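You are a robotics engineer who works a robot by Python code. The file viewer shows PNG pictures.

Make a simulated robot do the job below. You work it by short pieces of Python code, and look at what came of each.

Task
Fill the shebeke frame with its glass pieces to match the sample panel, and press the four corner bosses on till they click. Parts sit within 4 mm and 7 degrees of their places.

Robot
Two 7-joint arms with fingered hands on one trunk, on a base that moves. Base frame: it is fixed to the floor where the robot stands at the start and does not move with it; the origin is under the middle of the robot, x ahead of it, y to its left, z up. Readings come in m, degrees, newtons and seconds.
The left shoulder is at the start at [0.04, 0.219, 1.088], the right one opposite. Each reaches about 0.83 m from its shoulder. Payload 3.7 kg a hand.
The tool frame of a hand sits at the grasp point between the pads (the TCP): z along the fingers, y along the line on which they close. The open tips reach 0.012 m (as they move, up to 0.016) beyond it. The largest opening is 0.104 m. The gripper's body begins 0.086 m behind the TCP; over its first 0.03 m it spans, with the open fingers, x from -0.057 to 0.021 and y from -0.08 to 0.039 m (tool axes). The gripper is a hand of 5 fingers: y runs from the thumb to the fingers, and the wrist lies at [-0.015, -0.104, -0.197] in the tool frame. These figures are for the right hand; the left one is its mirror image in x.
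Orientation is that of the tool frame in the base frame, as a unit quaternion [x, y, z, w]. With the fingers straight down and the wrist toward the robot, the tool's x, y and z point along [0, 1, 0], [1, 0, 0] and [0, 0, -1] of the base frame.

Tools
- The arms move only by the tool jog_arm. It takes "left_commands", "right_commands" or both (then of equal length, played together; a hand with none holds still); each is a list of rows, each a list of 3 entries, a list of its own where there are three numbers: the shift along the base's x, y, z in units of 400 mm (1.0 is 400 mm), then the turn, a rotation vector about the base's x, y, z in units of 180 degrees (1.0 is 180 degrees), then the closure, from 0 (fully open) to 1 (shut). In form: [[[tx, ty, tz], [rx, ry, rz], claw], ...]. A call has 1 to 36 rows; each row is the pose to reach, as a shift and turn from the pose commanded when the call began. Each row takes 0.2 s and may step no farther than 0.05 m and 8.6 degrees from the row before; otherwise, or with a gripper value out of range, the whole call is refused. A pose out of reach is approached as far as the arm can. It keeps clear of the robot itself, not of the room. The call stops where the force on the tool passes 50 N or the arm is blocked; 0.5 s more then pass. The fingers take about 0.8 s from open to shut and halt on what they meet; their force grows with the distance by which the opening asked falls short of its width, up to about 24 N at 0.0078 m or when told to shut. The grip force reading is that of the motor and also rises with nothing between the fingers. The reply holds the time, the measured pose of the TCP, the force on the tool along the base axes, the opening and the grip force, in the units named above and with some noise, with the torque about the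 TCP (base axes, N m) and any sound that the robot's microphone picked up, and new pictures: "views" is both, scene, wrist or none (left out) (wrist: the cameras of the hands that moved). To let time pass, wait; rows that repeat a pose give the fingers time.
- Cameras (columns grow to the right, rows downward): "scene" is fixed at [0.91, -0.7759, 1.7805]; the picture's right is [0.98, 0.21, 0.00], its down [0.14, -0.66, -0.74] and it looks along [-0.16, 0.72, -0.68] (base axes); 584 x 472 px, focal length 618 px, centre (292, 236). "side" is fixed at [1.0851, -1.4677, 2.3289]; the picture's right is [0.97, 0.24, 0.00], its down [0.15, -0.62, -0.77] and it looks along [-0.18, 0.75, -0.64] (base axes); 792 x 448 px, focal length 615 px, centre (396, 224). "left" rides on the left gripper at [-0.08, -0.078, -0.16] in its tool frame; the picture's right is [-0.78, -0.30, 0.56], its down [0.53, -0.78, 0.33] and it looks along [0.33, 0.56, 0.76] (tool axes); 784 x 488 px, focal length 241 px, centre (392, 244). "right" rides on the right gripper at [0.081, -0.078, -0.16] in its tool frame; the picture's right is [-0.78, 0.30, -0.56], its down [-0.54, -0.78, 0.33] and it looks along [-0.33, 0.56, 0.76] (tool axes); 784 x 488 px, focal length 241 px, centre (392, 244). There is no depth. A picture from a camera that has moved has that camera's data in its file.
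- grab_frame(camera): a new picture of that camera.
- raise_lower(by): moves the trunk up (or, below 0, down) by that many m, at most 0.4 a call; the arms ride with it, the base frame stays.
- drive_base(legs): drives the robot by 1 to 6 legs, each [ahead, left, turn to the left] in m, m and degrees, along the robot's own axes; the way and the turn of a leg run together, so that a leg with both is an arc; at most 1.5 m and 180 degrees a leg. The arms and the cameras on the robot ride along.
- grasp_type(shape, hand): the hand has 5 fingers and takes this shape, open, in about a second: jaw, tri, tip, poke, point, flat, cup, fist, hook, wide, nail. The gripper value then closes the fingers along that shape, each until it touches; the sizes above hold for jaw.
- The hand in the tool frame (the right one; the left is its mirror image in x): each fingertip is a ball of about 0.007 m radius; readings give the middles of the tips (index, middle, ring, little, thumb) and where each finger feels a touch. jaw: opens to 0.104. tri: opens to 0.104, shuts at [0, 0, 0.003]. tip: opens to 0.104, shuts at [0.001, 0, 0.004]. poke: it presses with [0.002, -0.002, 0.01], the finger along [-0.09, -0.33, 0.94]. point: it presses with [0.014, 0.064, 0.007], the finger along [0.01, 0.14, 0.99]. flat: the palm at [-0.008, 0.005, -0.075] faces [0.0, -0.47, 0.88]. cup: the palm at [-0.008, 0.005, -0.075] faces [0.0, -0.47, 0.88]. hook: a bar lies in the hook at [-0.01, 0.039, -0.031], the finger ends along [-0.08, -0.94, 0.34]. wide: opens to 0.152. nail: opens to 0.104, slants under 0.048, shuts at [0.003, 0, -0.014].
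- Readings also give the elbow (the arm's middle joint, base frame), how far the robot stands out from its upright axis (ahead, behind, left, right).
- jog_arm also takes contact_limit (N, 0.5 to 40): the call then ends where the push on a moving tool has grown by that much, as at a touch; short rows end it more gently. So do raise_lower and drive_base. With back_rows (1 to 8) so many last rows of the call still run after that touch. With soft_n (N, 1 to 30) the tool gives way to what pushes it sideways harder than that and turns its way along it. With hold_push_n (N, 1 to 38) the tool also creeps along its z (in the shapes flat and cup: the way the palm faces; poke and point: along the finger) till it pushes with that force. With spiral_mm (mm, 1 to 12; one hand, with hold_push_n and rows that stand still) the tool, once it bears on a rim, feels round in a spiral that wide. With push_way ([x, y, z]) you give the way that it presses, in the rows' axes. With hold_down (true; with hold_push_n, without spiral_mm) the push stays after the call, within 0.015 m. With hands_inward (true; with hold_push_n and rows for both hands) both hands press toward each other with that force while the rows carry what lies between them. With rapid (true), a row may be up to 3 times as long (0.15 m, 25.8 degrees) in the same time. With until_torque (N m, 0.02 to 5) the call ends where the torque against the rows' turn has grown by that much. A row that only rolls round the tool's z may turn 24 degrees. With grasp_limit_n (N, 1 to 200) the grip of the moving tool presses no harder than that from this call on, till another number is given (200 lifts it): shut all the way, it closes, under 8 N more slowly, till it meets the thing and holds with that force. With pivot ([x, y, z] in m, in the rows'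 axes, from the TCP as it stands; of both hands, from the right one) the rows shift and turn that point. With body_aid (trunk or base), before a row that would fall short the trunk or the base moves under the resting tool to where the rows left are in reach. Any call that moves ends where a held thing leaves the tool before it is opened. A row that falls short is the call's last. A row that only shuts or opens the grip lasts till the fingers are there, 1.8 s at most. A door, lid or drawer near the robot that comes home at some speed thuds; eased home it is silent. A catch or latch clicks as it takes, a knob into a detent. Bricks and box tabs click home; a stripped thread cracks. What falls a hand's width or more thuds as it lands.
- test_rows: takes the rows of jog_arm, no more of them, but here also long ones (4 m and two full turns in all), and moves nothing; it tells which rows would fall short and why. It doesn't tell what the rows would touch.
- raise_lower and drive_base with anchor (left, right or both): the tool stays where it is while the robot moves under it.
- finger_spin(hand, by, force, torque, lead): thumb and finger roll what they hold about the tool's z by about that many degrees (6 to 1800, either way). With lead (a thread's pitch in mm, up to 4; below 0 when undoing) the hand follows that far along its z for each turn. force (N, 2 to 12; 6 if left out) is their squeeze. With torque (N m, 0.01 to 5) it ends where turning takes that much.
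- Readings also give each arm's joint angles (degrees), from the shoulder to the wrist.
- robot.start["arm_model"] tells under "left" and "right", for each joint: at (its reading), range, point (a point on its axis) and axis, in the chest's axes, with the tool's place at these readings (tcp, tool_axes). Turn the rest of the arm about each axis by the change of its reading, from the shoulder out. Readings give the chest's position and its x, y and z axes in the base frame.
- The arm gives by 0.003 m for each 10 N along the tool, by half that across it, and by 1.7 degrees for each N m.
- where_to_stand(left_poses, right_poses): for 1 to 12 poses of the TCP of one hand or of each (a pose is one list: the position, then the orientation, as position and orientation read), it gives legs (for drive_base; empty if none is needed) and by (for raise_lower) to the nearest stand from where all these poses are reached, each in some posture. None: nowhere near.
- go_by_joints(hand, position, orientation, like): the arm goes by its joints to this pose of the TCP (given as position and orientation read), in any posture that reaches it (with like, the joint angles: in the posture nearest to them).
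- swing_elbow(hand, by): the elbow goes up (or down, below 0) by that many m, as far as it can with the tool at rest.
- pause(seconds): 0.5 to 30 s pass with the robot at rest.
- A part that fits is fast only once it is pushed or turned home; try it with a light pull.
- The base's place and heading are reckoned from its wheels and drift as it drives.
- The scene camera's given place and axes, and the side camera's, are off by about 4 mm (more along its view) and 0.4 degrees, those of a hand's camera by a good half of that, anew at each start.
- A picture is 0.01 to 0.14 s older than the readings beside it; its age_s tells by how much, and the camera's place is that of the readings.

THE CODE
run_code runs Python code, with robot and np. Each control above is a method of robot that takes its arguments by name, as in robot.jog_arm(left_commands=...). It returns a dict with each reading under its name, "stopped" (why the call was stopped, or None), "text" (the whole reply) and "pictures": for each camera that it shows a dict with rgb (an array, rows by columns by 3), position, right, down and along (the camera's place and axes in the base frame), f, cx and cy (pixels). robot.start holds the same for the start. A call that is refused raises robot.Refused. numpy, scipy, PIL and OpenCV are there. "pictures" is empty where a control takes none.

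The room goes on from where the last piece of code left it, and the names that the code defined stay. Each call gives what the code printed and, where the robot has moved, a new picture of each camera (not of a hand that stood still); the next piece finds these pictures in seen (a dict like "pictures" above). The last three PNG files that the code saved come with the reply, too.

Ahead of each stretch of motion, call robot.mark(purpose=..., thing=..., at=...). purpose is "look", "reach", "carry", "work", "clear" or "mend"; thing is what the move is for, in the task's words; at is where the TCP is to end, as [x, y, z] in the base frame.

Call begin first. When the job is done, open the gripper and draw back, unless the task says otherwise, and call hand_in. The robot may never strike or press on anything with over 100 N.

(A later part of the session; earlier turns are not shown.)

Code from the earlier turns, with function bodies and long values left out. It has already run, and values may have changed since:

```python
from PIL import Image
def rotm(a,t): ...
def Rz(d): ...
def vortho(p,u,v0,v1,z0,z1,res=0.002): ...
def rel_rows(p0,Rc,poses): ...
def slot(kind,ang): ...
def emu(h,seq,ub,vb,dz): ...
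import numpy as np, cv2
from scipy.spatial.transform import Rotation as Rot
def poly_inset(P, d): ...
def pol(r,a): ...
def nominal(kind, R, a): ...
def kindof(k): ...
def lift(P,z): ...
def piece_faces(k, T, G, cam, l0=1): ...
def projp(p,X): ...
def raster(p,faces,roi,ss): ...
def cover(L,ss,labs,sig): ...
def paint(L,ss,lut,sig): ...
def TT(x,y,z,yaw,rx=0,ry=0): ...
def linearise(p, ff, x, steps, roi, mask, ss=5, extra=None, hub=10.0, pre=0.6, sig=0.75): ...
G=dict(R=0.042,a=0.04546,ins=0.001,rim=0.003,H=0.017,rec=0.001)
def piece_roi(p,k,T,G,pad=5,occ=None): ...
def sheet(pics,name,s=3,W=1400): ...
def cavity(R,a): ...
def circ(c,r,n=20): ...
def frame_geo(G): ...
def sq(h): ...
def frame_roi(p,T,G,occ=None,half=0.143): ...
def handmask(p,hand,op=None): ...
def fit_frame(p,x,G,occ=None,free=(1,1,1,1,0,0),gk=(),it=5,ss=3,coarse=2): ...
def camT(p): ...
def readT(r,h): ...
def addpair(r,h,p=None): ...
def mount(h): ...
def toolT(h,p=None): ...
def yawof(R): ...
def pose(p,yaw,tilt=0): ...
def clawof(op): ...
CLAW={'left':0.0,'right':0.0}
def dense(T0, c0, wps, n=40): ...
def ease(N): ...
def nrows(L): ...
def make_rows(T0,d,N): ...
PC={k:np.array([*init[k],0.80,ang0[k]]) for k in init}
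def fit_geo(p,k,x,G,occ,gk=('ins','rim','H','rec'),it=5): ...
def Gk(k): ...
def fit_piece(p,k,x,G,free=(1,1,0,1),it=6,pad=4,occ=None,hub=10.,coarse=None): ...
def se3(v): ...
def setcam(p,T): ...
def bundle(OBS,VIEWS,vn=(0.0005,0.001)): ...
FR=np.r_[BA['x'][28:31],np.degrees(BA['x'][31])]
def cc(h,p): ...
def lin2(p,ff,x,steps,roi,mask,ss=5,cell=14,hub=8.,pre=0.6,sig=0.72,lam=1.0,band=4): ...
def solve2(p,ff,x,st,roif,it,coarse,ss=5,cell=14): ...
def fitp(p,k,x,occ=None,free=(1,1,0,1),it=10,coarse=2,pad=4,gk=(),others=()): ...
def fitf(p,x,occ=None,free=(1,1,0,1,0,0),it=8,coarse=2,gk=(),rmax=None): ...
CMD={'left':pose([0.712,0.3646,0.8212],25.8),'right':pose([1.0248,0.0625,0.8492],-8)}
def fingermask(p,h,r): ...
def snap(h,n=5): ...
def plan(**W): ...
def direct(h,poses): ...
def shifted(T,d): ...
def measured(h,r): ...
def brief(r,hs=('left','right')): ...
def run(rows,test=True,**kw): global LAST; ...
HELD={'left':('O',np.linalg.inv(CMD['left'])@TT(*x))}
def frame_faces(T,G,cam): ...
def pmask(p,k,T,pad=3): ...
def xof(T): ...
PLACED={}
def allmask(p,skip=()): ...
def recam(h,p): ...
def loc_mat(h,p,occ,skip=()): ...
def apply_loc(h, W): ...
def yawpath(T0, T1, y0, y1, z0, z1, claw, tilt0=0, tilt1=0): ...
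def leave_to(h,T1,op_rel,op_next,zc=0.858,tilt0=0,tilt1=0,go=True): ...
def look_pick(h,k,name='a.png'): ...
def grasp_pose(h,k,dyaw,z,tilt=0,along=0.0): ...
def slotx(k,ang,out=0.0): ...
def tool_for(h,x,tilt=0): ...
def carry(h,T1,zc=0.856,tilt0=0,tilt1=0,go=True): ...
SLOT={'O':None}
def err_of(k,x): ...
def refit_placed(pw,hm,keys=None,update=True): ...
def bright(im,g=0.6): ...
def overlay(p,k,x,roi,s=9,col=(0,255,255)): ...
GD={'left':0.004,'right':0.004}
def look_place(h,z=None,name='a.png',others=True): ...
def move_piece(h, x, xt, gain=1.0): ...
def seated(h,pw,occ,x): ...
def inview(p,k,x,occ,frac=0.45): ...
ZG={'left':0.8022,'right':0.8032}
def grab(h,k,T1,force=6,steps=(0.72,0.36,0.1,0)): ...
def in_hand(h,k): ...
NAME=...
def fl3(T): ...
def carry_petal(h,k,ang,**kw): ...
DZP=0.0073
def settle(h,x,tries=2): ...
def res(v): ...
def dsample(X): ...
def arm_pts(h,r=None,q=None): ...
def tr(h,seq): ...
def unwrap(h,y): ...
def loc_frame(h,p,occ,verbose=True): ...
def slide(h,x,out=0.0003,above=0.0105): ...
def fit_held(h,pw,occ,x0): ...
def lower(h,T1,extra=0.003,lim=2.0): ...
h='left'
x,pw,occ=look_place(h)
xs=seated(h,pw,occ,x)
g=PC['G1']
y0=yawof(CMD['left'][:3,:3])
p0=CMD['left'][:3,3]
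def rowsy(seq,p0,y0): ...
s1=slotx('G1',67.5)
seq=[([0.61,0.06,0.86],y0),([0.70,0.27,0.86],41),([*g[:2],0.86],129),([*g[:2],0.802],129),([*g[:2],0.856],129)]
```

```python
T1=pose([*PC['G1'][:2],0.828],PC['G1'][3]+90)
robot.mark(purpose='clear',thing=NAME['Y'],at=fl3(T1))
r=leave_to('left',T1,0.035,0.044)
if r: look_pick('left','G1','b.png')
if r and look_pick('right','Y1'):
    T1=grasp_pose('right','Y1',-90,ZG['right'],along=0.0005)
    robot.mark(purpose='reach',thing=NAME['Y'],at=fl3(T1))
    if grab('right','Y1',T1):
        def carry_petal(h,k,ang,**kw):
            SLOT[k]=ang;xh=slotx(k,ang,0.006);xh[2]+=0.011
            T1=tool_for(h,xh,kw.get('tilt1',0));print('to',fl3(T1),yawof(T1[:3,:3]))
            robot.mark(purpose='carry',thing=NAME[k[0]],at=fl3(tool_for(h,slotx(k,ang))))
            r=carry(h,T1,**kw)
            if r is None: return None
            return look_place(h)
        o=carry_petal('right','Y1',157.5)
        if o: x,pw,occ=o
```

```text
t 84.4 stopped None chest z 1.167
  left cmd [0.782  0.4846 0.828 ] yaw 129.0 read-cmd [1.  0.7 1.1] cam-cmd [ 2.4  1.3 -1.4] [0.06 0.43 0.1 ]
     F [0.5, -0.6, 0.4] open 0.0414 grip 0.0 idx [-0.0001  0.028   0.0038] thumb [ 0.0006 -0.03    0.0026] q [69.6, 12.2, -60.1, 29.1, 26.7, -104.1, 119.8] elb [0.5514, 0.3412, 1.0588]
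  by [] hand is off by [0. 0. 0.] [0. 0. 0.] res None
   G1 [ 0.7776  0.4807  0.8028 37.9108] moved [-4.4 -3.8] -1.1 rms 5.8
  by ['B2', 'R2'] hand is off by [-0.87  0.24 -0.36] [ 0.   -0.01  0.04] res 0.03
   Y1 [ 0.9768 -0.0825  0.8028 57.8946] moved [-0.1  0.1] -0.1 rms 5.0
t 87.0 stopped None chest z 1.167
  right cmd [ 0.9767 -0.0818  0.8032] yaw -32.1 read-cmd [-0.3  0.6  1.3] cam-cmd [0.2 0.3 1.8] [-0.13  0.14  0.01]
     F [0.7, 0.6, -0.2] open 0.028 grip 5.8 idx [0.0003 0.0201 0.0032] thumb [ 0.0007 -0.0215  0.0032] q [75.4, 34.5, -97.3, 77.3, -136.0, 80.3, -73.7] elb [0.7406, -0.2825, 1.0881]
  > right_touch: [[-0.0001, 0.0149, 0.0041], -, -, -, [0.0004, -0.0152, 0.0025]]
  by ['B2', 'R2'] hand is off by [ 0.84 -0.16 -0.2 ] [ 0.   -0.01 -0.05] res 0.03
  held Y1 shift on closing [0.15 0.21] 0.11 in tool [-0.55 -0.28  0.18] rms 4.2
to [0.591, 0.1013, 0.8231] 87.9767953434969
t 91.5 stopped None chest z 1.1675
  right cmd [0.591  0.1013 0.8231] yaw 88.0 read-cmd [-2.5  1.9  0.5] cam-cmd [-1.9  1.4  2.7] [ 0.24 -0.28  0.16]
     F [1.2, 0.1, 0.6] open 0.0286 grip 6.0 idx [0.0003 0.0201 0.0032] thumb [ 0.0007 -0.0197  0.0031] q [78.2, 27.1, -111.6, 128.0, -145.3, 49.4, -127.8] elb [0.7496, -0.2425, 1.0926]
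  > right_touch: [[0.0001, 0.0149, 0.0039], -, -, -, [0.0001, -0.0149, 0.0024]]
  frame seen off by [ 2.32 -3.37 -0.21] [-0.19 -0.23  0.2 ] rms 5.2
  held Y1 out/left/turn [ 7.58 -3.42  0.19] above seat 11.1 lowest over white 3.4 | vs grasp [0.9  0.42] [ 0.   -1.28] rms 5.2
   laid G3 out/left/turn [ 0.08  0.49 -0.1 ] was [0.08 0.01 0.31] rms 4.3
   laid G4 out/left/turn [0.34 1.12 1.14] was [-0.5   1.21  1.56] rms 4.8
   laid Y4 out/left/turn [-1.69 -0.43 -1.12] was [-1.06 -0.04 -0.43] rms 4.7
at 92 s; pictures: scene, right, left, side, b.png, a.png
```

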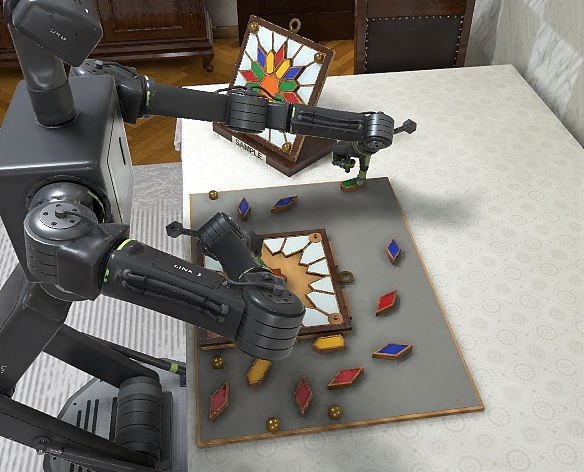

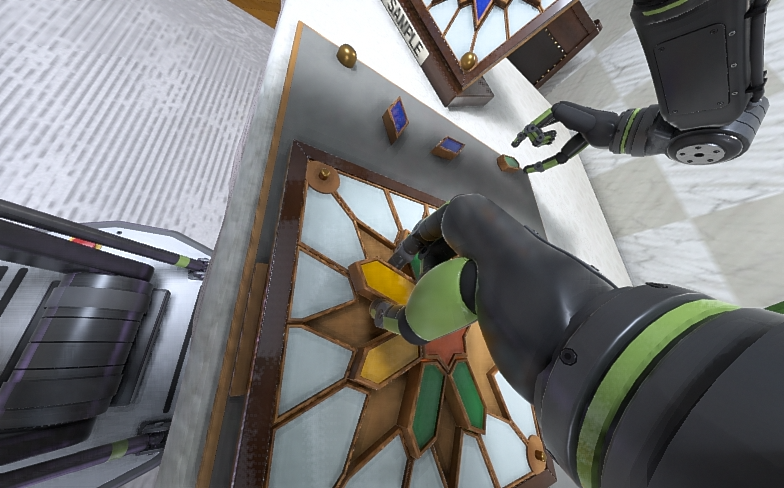

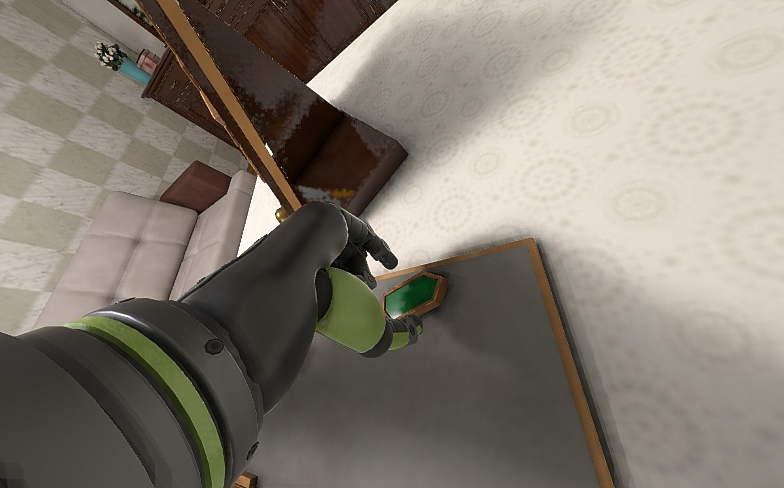

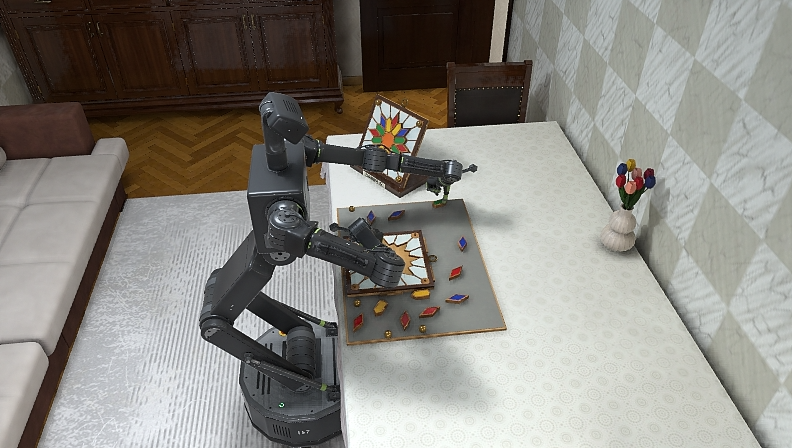

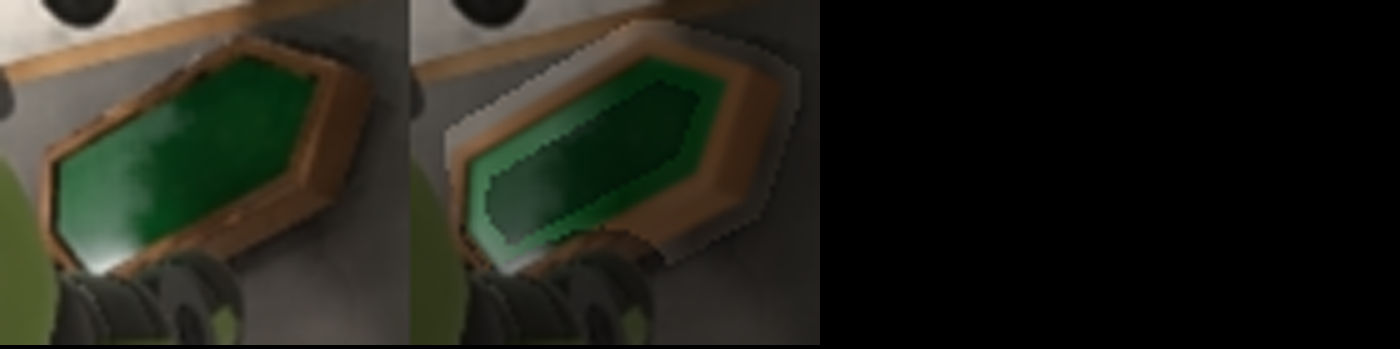

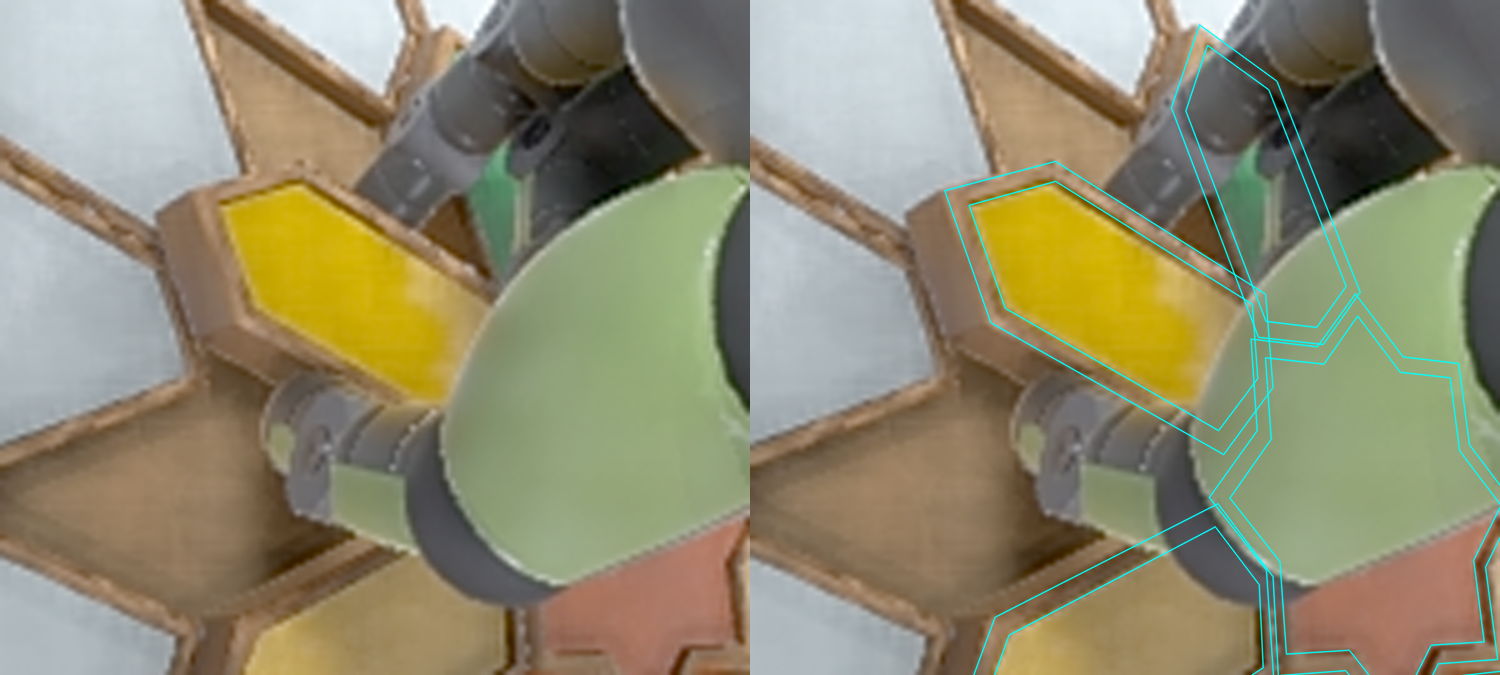

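```python
def settle(h,x,tries=2,out=0.0001):
    k=HELD[h][0]
    for i in range(tries):
        x,pw,occ=slide(h,x,out=0.0004,above=0.0098)
        e=err_of(k,x)
        if abs(e[0])<2.2 and abs(e[1])<1.5 and abs(e[2])<2.5: break
    else:
        print('not aligned');return x,pw,occ,False
    r=lower(h,move_piece(h,x,slotx(k,SLOT[k],out),gain=0.85))
    x,pw,occ=look_place(h);xs=seated(h,pw,occ,x)
    return xs,pw,occ,(x[2]-FR[2]-DZP)<0.0025
xs,pw,occ,ok=settle('right',x)
```

```text
t 92.4 stopped None chest z 1.1675
  right cmd [0.5957 0.1007 0.8219] yaw 88.0 read-cmd [ 0.6 -1.8  2.2] cam-cmd [ 0.8 -0.1  1.1] [ 0.33 -0.16  0.05]
     F [0.6, 0.1, -0.9] open 0.0285 grip 5.8 idx [0.0003 0.0201 0.0032] thumb [ 0.0007 -0.0197  0.0031] q [78.9, 28.5, -112.0, 127.7, -144.6, 47.9, -129.0] elb [0.7513, -0.2489, 1.0984]
  > right_touch: [[-0.0006, 0.0148, 0.004], -, -, -, [0.0001, -0.0148, 0.0026]]
  frame seen off by [-0.36  0.46 -1.17] [-0.1  -0.27  0.2 ] rms 5.5
  held Y1 out/left/turn [0.24 0.72 0.1 ] above seat 10.9 lowest over white 3.2 | vs grasp [0.72 0.38] [ 0.   -1.29] rms 4.9
   laid G3 out/left/turn [ 0.12  0.44 -0.01] was [ 0.08  0.49 -0.1 ] rms 5.0
   laid G4 out/left/turn [0.25 1.02 0.25] was [0.34 1.12 1.14] rms 5.5
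   laid Y4 out/left/turn [-1.51 -0.32 -1.27] was [-1.69 -0.43 -1.12] rms 4.6
t 93.8 stopped stopped in row 5 (right hand): the force on the tool changed by as much as was asked; the commanded pose now lies on the row's line, as far along as the tool got chest z 1.1675
  right cmd [0.5962 0.1002 0.8181] yaw 87.6 read-cmd [-0.2  0.4 -0. ] cam-cmd [ 0.2 -0.4  0. ] [-0.04  0.01 -0.01]
     F [-0.1, -0.1, 0.9] open 0.0272 grip 5.7 idx [0.     0.0201 0.003 ] thumb [ 0.0007 -0.0197  0.0031] q [77.7, 28.2, -112.1, 127.0, -145.8, 48.0, -128.6] elb [0.7473, -0.2469, 1.0931]
  > right_touch: [[0.0001, 0.0151, 0.0044], -, -, -, [0.0007, -0.0149, 0.0034]]
  > stopped in row 5 (right hand): the force on the tool changed by as much as was asked; the commanded pose now lies on the row's line, as far along as the tool got
  frame seen off by [-0.01 -0.06  1.44] [ 0.4  -0.28  0.27] rms 5.0
  held Y1 out/left/turn [ 0.59 -0.11 -0.38] above seat 4.5 lowest over white -6.8 | vs grasp [0.27 0.2 ] [0.   8.24] rms 4.9
   laid G3 out/left/turn [ 0.16  0.49 -0.08] was [ 0.12  0.44 -0.01] rms 4.7
   laid G4 out/left/turn [0.2  1.04 0.27] was [0.25 1.02 0.25] rms 4.7
   laid Y4 out/left/turn [-1.63 -0.45 -0.72] was [-1.51 -0.32 -1.27] rms 4.6
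  as seated [-2.94 -2.68 -4.91] rms 5.4
at 94 s; pictures: scene, right, side, a.png
```

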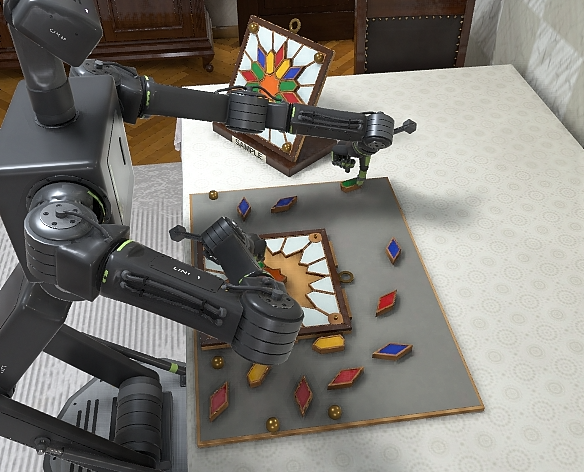

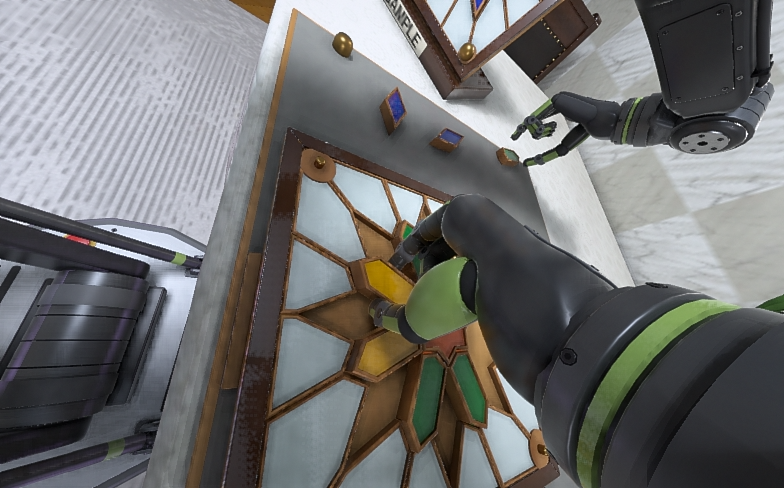

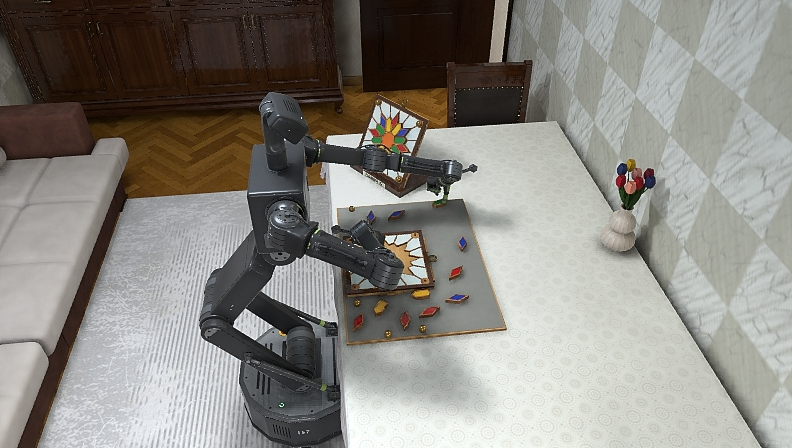

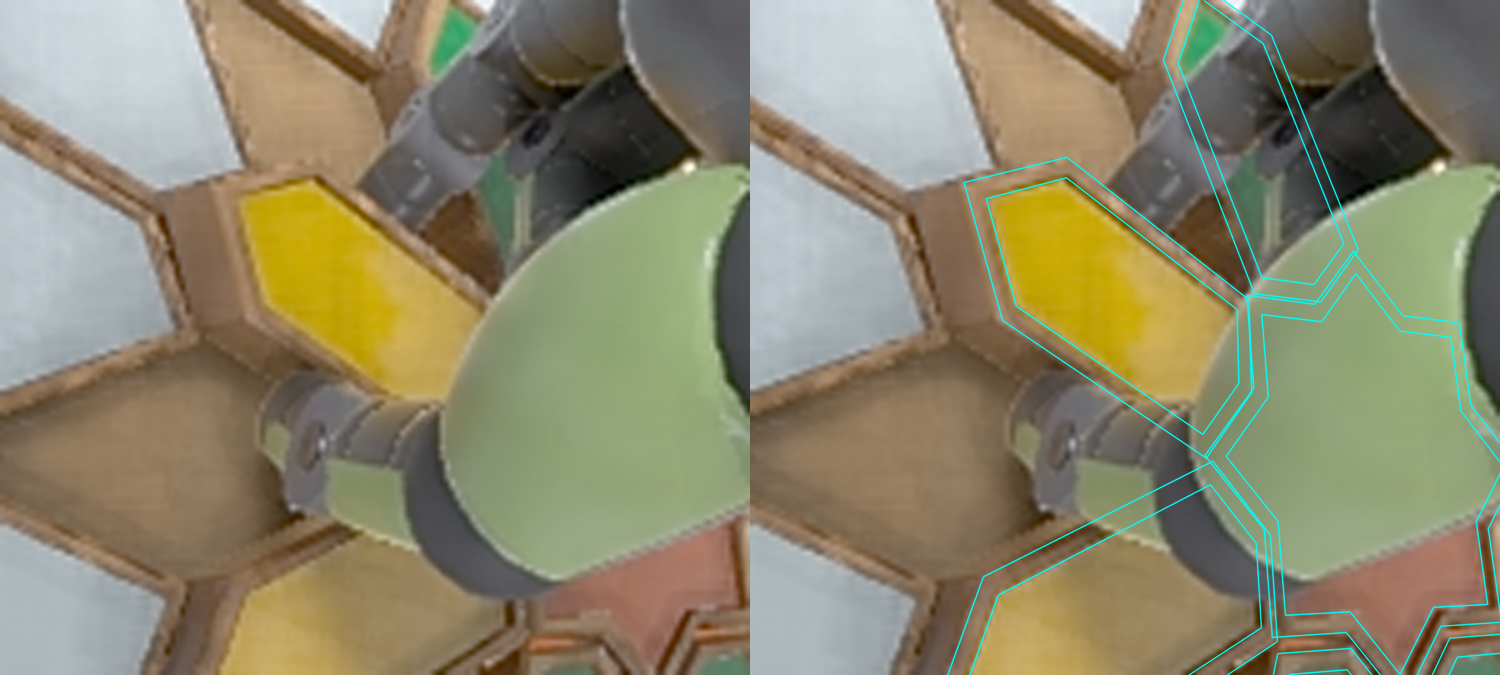

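```python
h='right';k='Y1'
robot.mark(purpose='mend',thing=NAME['Y'],at=fl3(move_piece(h,x,slotx(k,SLOT[k],-0.0007))))
T1=move_piece(h,x,slotx(k,SLOT[k],-0.0008));d=CMD[h][2,3]-T1[2,3]
zs=[d+0.0005,d+0.0005,d-0.001,d-0.002,d-0.003,d-0.004,d-0.005,d-0.006,d-0.007]
r=run(direct(h,[(shifted(T1,[0,0,z]),1) for z in zs]),contact_limit=2.0)
if r['stopped']: CMD[h]=shifted(T1,[0,0,CMD[h][2,3]-T1[2,3]])
x,pw,occ=look_place(h);xs=seated(h,pw,occ,x)
```

```text
t 94.8 stopped stopped in row 2 (right hand): the force on the tool changed by as much as was asked; the commanded pose now lies on the row's line, as far along as the tool got chest z 1.1675
  right cmd [0.5996 0.0991 0.8183] yaw 87.6 read-cmd [ 0.5 -0.2 -0.4] cam-cmd [-0.5  0.2  0.4] [ 0.02  0.03 -0.04]
     F [0.5, 1.1, -0.3] open 0.0281 grip 5.9 idx [0.0002 0.02   0.0038] thumb [ 0.0007 -0.0197  0.0031] q [78.0, 28.7, -112.2, 126.9, -145.4, 47.6, -129.1] elb [0.7496, -0.2501, 1.0918]
  > right_touch: [[0.0004, 0.0169, 0.0026], -, -, -, [-0.0006, -0.0141, 0.0027]]
  > stopped in row 2 (right hand): the force on the tool changed by as much as was asked; the commanded pose now lies on the row's line, as far along as the tool got
  frame seen off by [ 5.05 -2.58  1.54] [-0.16 -0.26  0.21] rms 5.3
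  held Y1 out/left/turn [-1.21  0.43 -0.41] above seat 4.5 lowest over white -4.5 | vs grasp [-1.13  0.96] [0.   3.95] rms 4.3
   laid G3 out/left/turn [ 0.75  1.54 -1.19] was [ 0.16  0.49 -0.08] rms 4.2
   laid G4 out/left/turn [ 1.37  1.17 -0.08] was [0.2  1.04 0.27] rms 4.9
   laid Y4 out/left/turn [-2.04  1.51 -0.73] was [-1.63 -0.45 -0.72] rms 4.3
  as seated [-3.62 -2.16 -2.37] rms 4.8
at 95 s; pictures: scene, right, side, a.png
```

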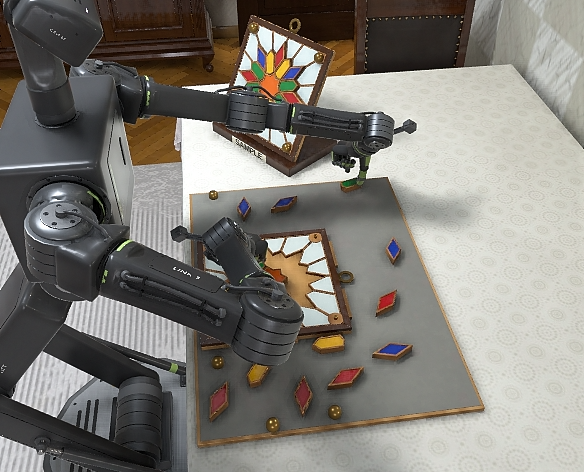

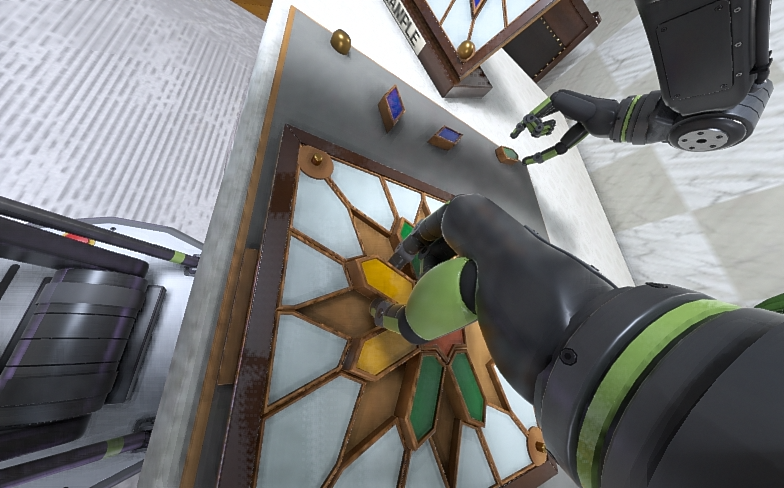

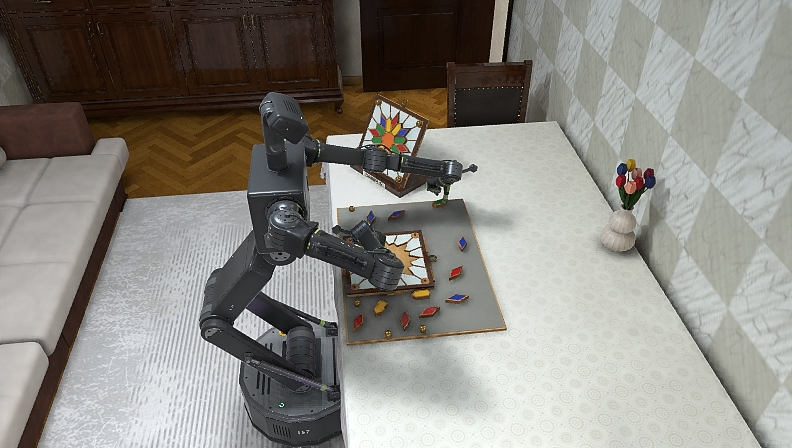

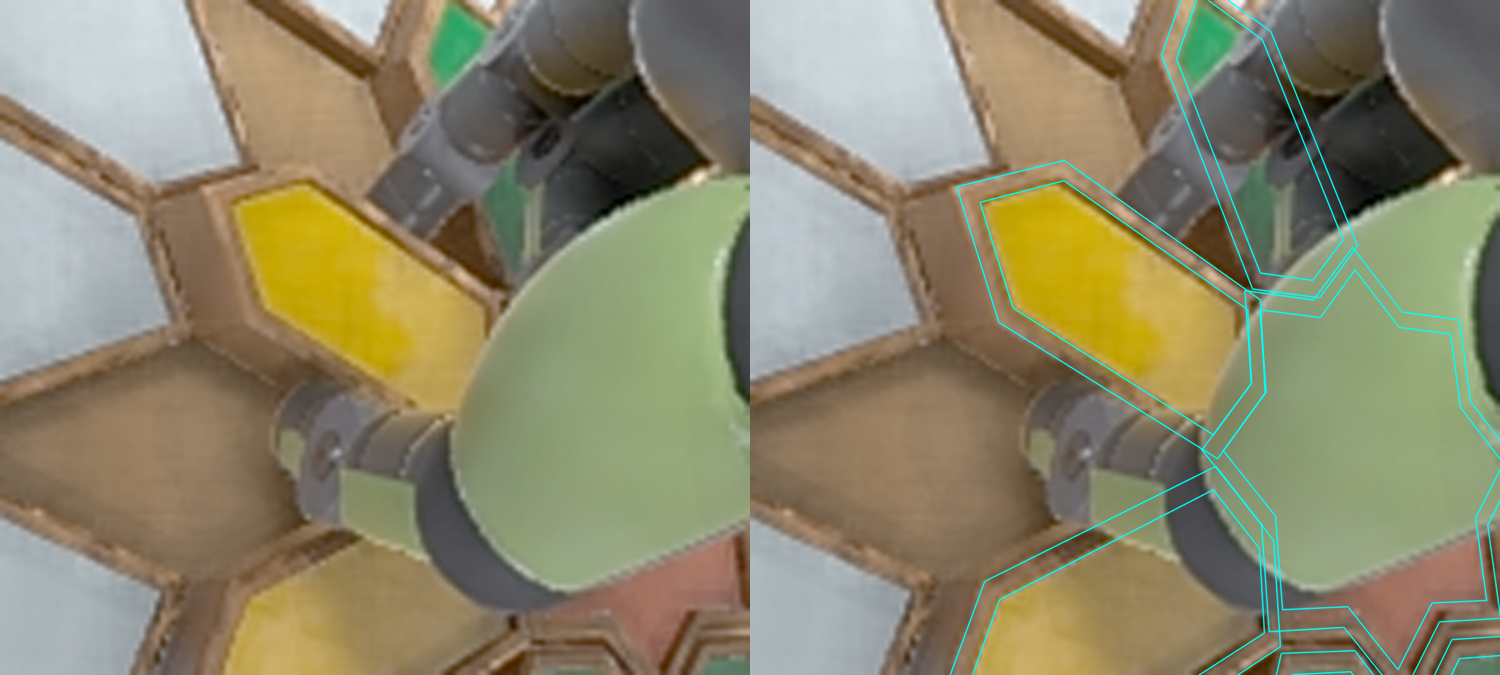

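```python
print(err_of(k,x),x)
T0=CMD[h].copy();T1=move_piece(h,x,slotx(k,SLOT[k],-0.0002));d=T0[2,3]-T1[2,3];print((T1-T0)[:3,3])
ps=[]
for i,z in enumerate([d-0.0015,d-0.0028,d-0.0038,d-0.0048,d-0.0058,d-0.0068]):
    f=min(1,0.2+0.4*i);T=shifted(T1,[0,0,z]);T[:2,3]=T0[:2,3]+(T1-T0)[:2,3]*f;ps.append((T,1))
r=run(direct(h,ps),contact_limit=2.5)
if r['stopped']: CMD[h]=shifted(T1,[0,0,CMD[h][2,3]-T1[2,3]])
x,pw,occ=look_place(h);xs=seated(h,pw,occ,x)
```

```text
[-1.21  0.43 -0.41] [5.98713511e-01 1.00347466e-01 8.16445585e-01 1.77721452e+02]
[-0.0009934   0.00047045 -0.00454558]
t 95.9 stopped stopped in row 3 (right hand): the force on the tool changed by as much as was asked; the commanded pose now lies on the row's line, as far along as the tool got chest z 1.1675
  right cmd [0.5988 0.0988 0.8169] yaw 87.9 read-cmd [ 0.7 -0.3 -0.5] cam-cmd [-0.7  0.3  0.5] [ 0.07  0.05 -0.04]
     F [1.2, 0.9, 0.4] open 0.0286 grip 5.8 idx [0.0002 0.02   0.0038] thumb [-0.0008 -0.0189  0.002 ] q [78.0, 28.8, -112.3, 126.9, -145.4, 47.2, -129.3] elb [0.7496, -0.2501, 1.0918]
  > right_touch: [[-0.0001, 0.016, 0.0028], -, -, -, [-0.0004, -0.0135, 0.0023]]
  > stopped in row 3 (right hand): the force on the tool changed by as much as was asked; the commanded pose now lies on the row's line, as far along as the tool got
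  frame seen off by [-0.35  0.93  0.69] [ 0.16 -0.21  0.16] rms 5.5
  held Y1 out/left/turn [-1.39  0.04 -0.16] above seat 4.1 lowest over white -5.2 | vs grasp [-0.29  1.69] [0.   4.36] rms 4.5
   laid G3 out/left/turn [ 0.8   1.56 -0.88] was [ 0.75  1.54 -1.19] rms 4.7
   laid G4 out/left/turn [ 1.19  1.2  -0.98] was [ 1.37  1.17 -0.08] rms 5.2
   laid Y4 out/left/turn [-2.11  1.62 -1.33] was [-2.04  1.51 -0.73] rms 4.8
  as seated [-3.53 -2.29 -2.64] rms 4.8
at 96 s; pictures: scene, side, a.png
```

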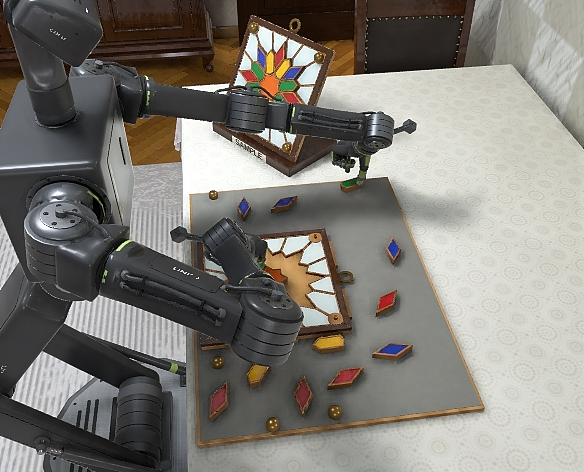

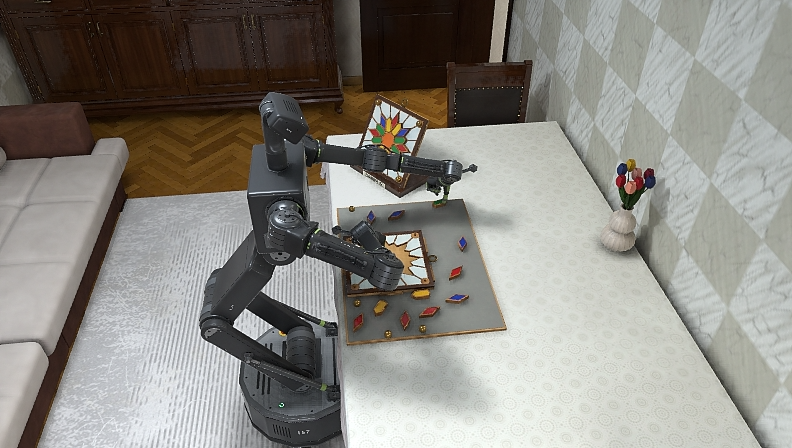

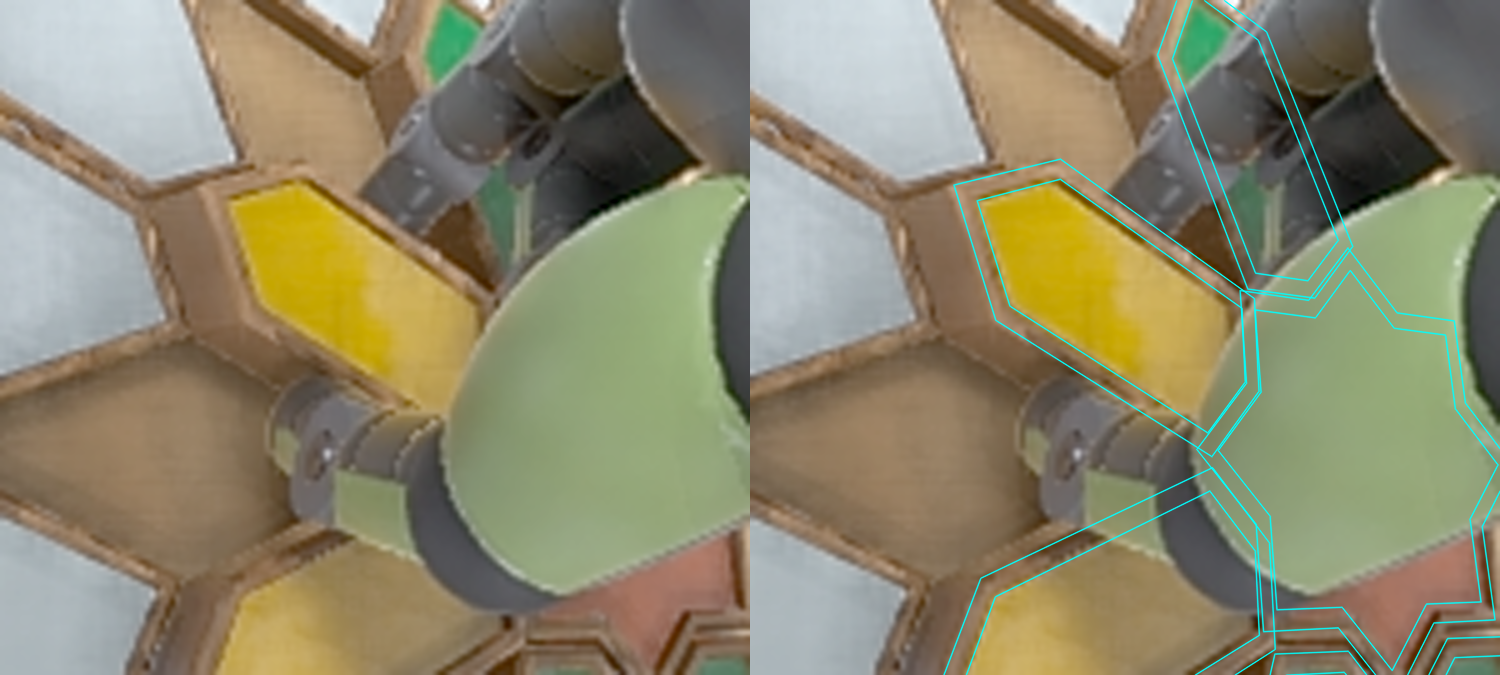

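```python
def overlay2(p,items,roi,s=12,cav=True):
    im=cv2.resize(bright(p['rgb'][roi[1]:roi[3],roi[0]:roi[2]],0.7),None,fx=s,fy=s,interpolation=cv2.INTER_CUBIC);raw=im.copy()
    def dr(P_,col): cv2.polylines(im,[np.round(((projp(p,P_)-roi[:2])*s-.5)*16).astype(np.int32)],True,col,1,cv2.LINE_AA,4)
    for kk,T in items:
        F_,top,bot=piece_faces(kk,T,G,p['position']);dr(top,(0,255,255));dr(bot,(255,0,255));dr(F_[0][1][0],(0,255,255))
    if cav:
        Tf=TT(*FR);dr(lift(frame_geo(G)[0],0)@Tf[:3,:3].T+Tf[:3,3],(0,255,0))
    return np.hstack([raw,im])
x6,rms,pic,A=fitp(pw,k,np.r_[x,0,-4.4],occ,free=(1,1,1,1,1,1),pad=0,coarse=0,it=25);print(err_of(k,x6[:4]),(x6[2]-FR[2]-DZP)*1000,x6[4:],rms)
x5,rms,pic,A=fitp(pw,k,np.r_[x,0,-4.4],occ,free=(1,1,0,0,0,1),pad=0,coarse=0,it=25);print(err_of(k,x5[:4]),(x5[2]-FR[2]-DZP)*1000,x5[4:],rms)
roi=(338,243,418,323)
Image.fromarray(np.vstack([overlay2(pw,[(k,TT(*x6))],roi,10),overlay2(pw,[(k,TT(*x5))],roi,10)])).save('a.png')
for xx in (x6,x5):
    b=piece_faces(k,TT(*xx),G,pw['position'])[2];Ts=TT(*slotx(k,SLOT[k]));q=(b-Ts[:3,3])@Ts[:3,:3];print(np.round(np.c_[q[:,:2]-nominal('P',G['R'],G['a'])[0],b[:,2]-FR[2]]*1000,1))
```

```text
[-1.17  0.8  -0.17] 5.597726345262872 [ 1.4275013  -3.83262185] 4.319942722476297
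[-1.64  0.06 -0.16] 4.054258849083587 [ 0.         -4.28783064] 4.357517165219892
[[-0.9  1.   1.1]
 [-0.4  0.6  0.5]
 [ 0.2  0.8 -2.6]
 [ 0.3  1.3 -3.3]
 [ 0.1  1.7 -3.3]
 [-0.5  1.5 -0.3]]
[[-1.3 -0.  -0.2]
 [-0.8 -0.4 -1.3]
 [-0.2 -0.3 -4.7]
 [ 0.   0.1 -5.1]
 [-0.2  0.6 -4.7]
 [-0.9  0.5 -1.3]]
at 96 s; pictures: a.png
```

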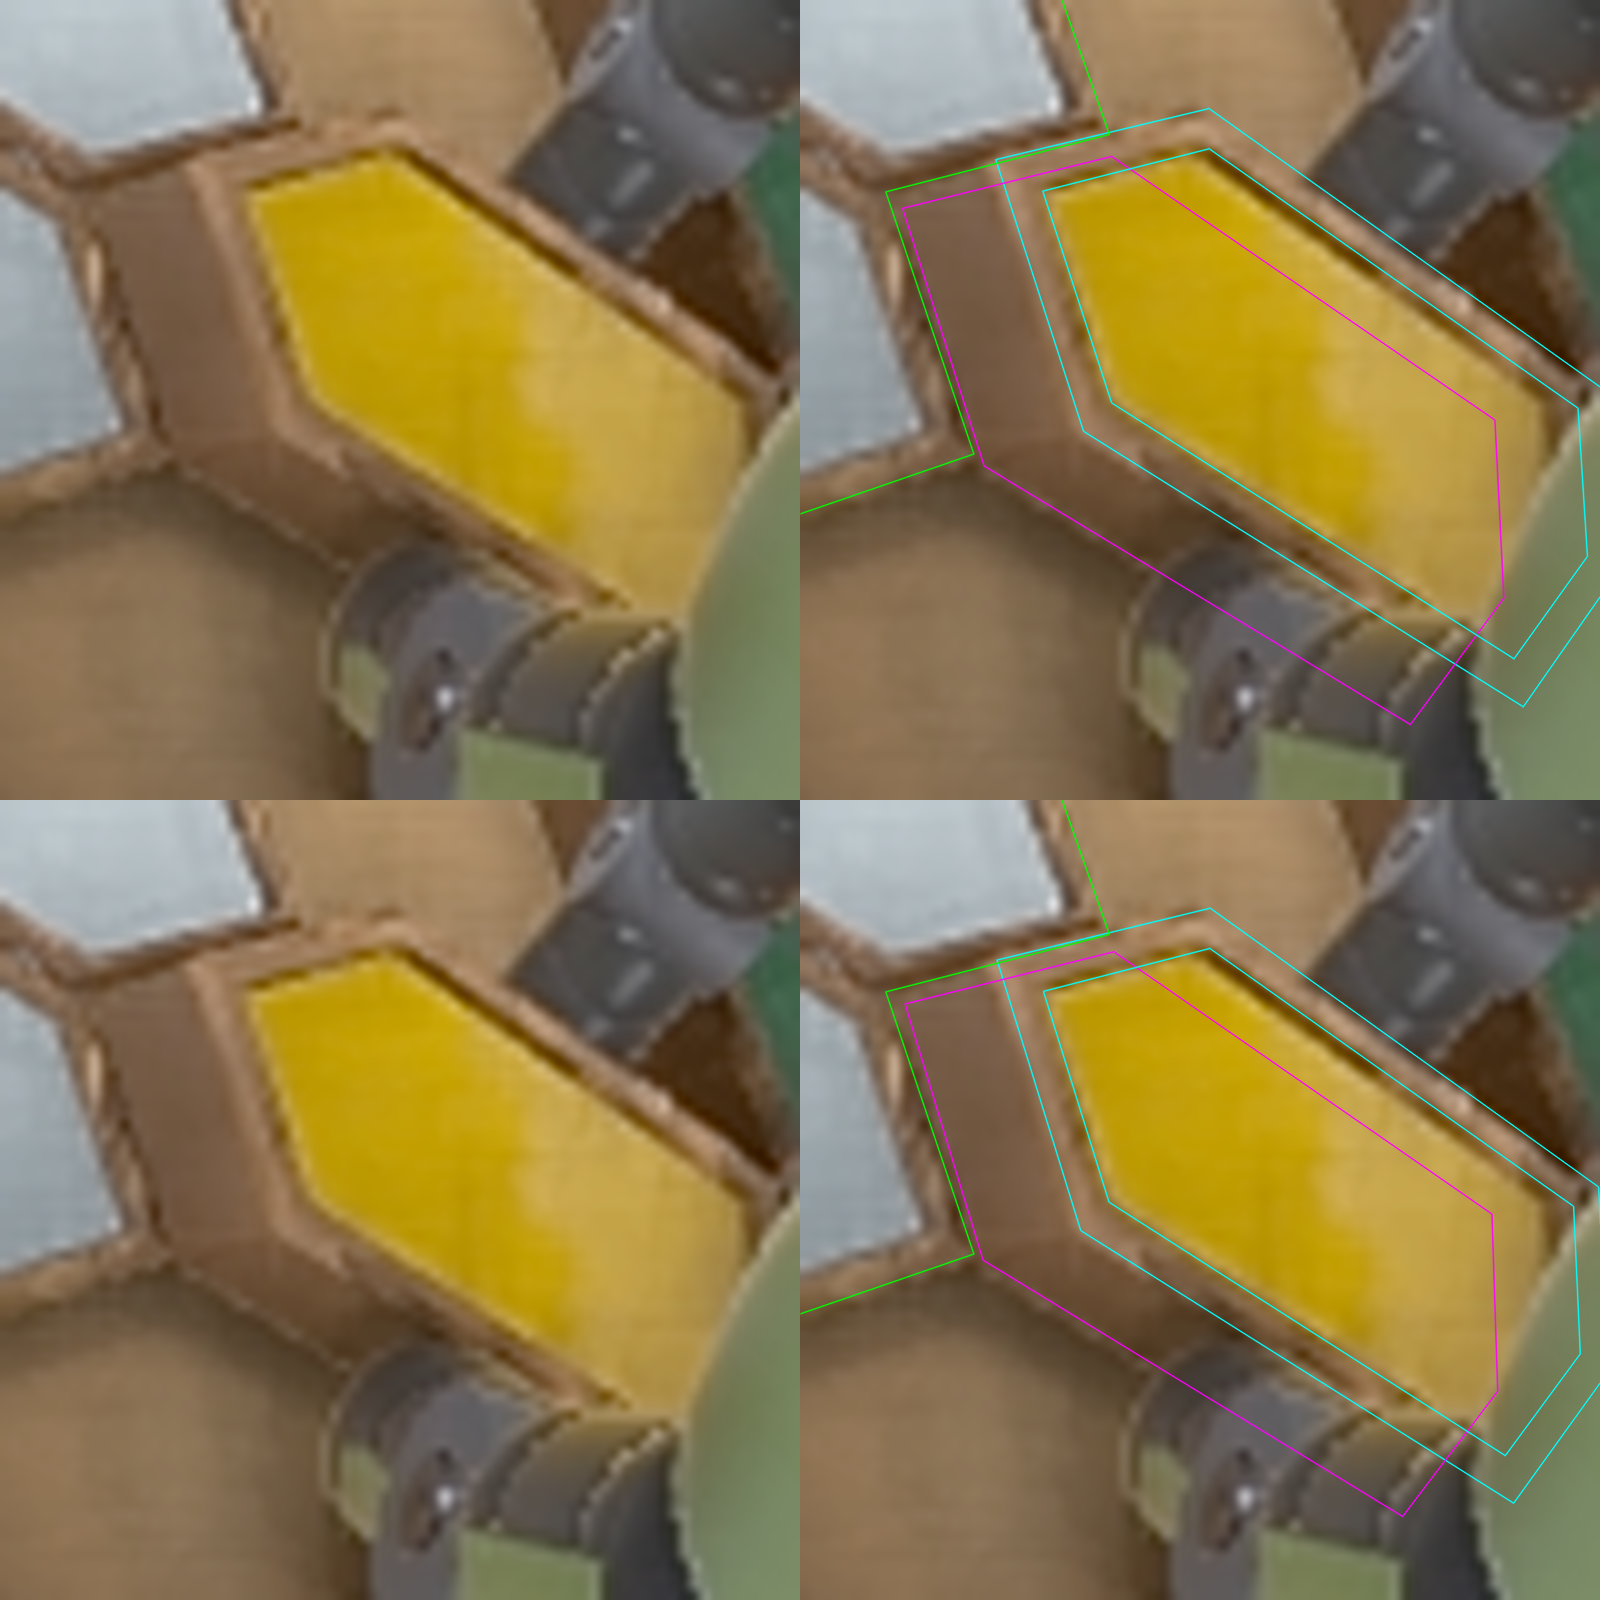

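```python
T1=shifted(CMD[h],np.r_[pol(0.0009,x[3]-90),0.0022])
r=run(direct(h,[(shifted(CMD[h],[0,0,0.002]),1),(T1,1)]))
x,pw,occ=look_place(h)
x6,rms,pic,A=fitp(pw,k,np.r_[x,0,-4],occ,free=(1,1,1,1,1,1),pad=0,coarse=0,it=25);print(err_of(k,x6[:4]),(x6[2]-FR[2]-DZP)*1000,x6[4:],rms)
x5,rms,pic,A=fitp(pw,k,np.r_[x,0,-4],occ,free=(1,1,0,0,0,1),pad=0,coarse=0,it=25);print(err_of(k,x5[:4]),(x5[2]-FR[2]-DZP)*1000,x5[4:],rms)
Image.fromarray(np.vstack([overlay2(pw,[(k,TT(*x6))],roi,10),overlay2(pw,[(k,TT(*x5))],roi,10)])).save('a.png')
for xx in (x6,x5):
    b=piece_faces(k,TT(*xx),G,pw['position'])[2];Ts=TT(*slotx(k,SLOT[k]));q=(b-Ts[:3,3])@Ts[:3,:3];print(np.round(np.c_[q[:,:2]-nominal('P',G['R'],G['a'])[0],b[:,2]-FR[2]]*1000,1))
```

```text
t 96.5 stopped None chest z 1.1675
  right cmd [0.5987 0.1002 0.8183] yaw 87.8 read-cmd [ 0.1 -1.   1.1] cam-cmd [-0.4 -0.8  0.5] [ 0.25 -0.26  0.09]
     F [0.7, 0.0, 0.3] open 0.0286 grip 5.7 idx [0.0002 0.02   0.0038] thumb [-0.001  -0.0197  0.002 ] q [78.3, 28.7, -112.2, 126.9, -144.9, 47.3, -129.4] elb [0.7499, -0.2498, 1.0968]
  > right_touch: [[0.0008, 0.0154, 0.0032], -, -, -, [-0.0005, -0.0141, 0.0038]]
  frame seen off by [-0.23  1.06  0.37] [-0.05 -0.25  0.11] rms 5.3
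  held Y1 out/left/turn [-1.47  0.78 -0.1 ] above seat 5.9 lowest over white -2.3 | vs grasp [-0.49  1.22] [0.   2.29] rms 4.6
   laid G3 out/left/turn [ 0.59  1.49 -1.15] was [ 0.8   1.56 -0.88] rms 4.1
   laid G4 out/left/turn [ 1.3   1.1  -0.45] was [ 1.19  1.2  -0.98] rms 5.5
   laid Y4 out/left/turn [-2.16  1.43 -0.52] was [-2.11  1.62 -1.33] rms 4.6
[-0.76  0.94  1.81] 6.32642933198166 [ 1.08547679 -4.61465543] 4.608012282019747
[-1.59  0.79 -0.1 ] 5.869102341323069 [ 0.         -2.30241291] 4.673828193338291
[[-0.4  2.3  2.3]
 [-0.4  1.4  1.4]
 [ 0.3  0.  -2.3]
 [ 1.   0.3 -3. ]
 [ 1.2  0.9 -2.8]
 [ 0.6  2.3  0.8]]
[[-1.7  0.7  0.4]
 [-1.2  0.3 -0.2]
 [-0.7  0.4 -2. ]
 [-0.5  0.8 -2.3]
 [-0.7  1.3 -2. ]
 [-1.3  1.2 -0.2]]
at 97 s; pictures: scene, side, a.png
```

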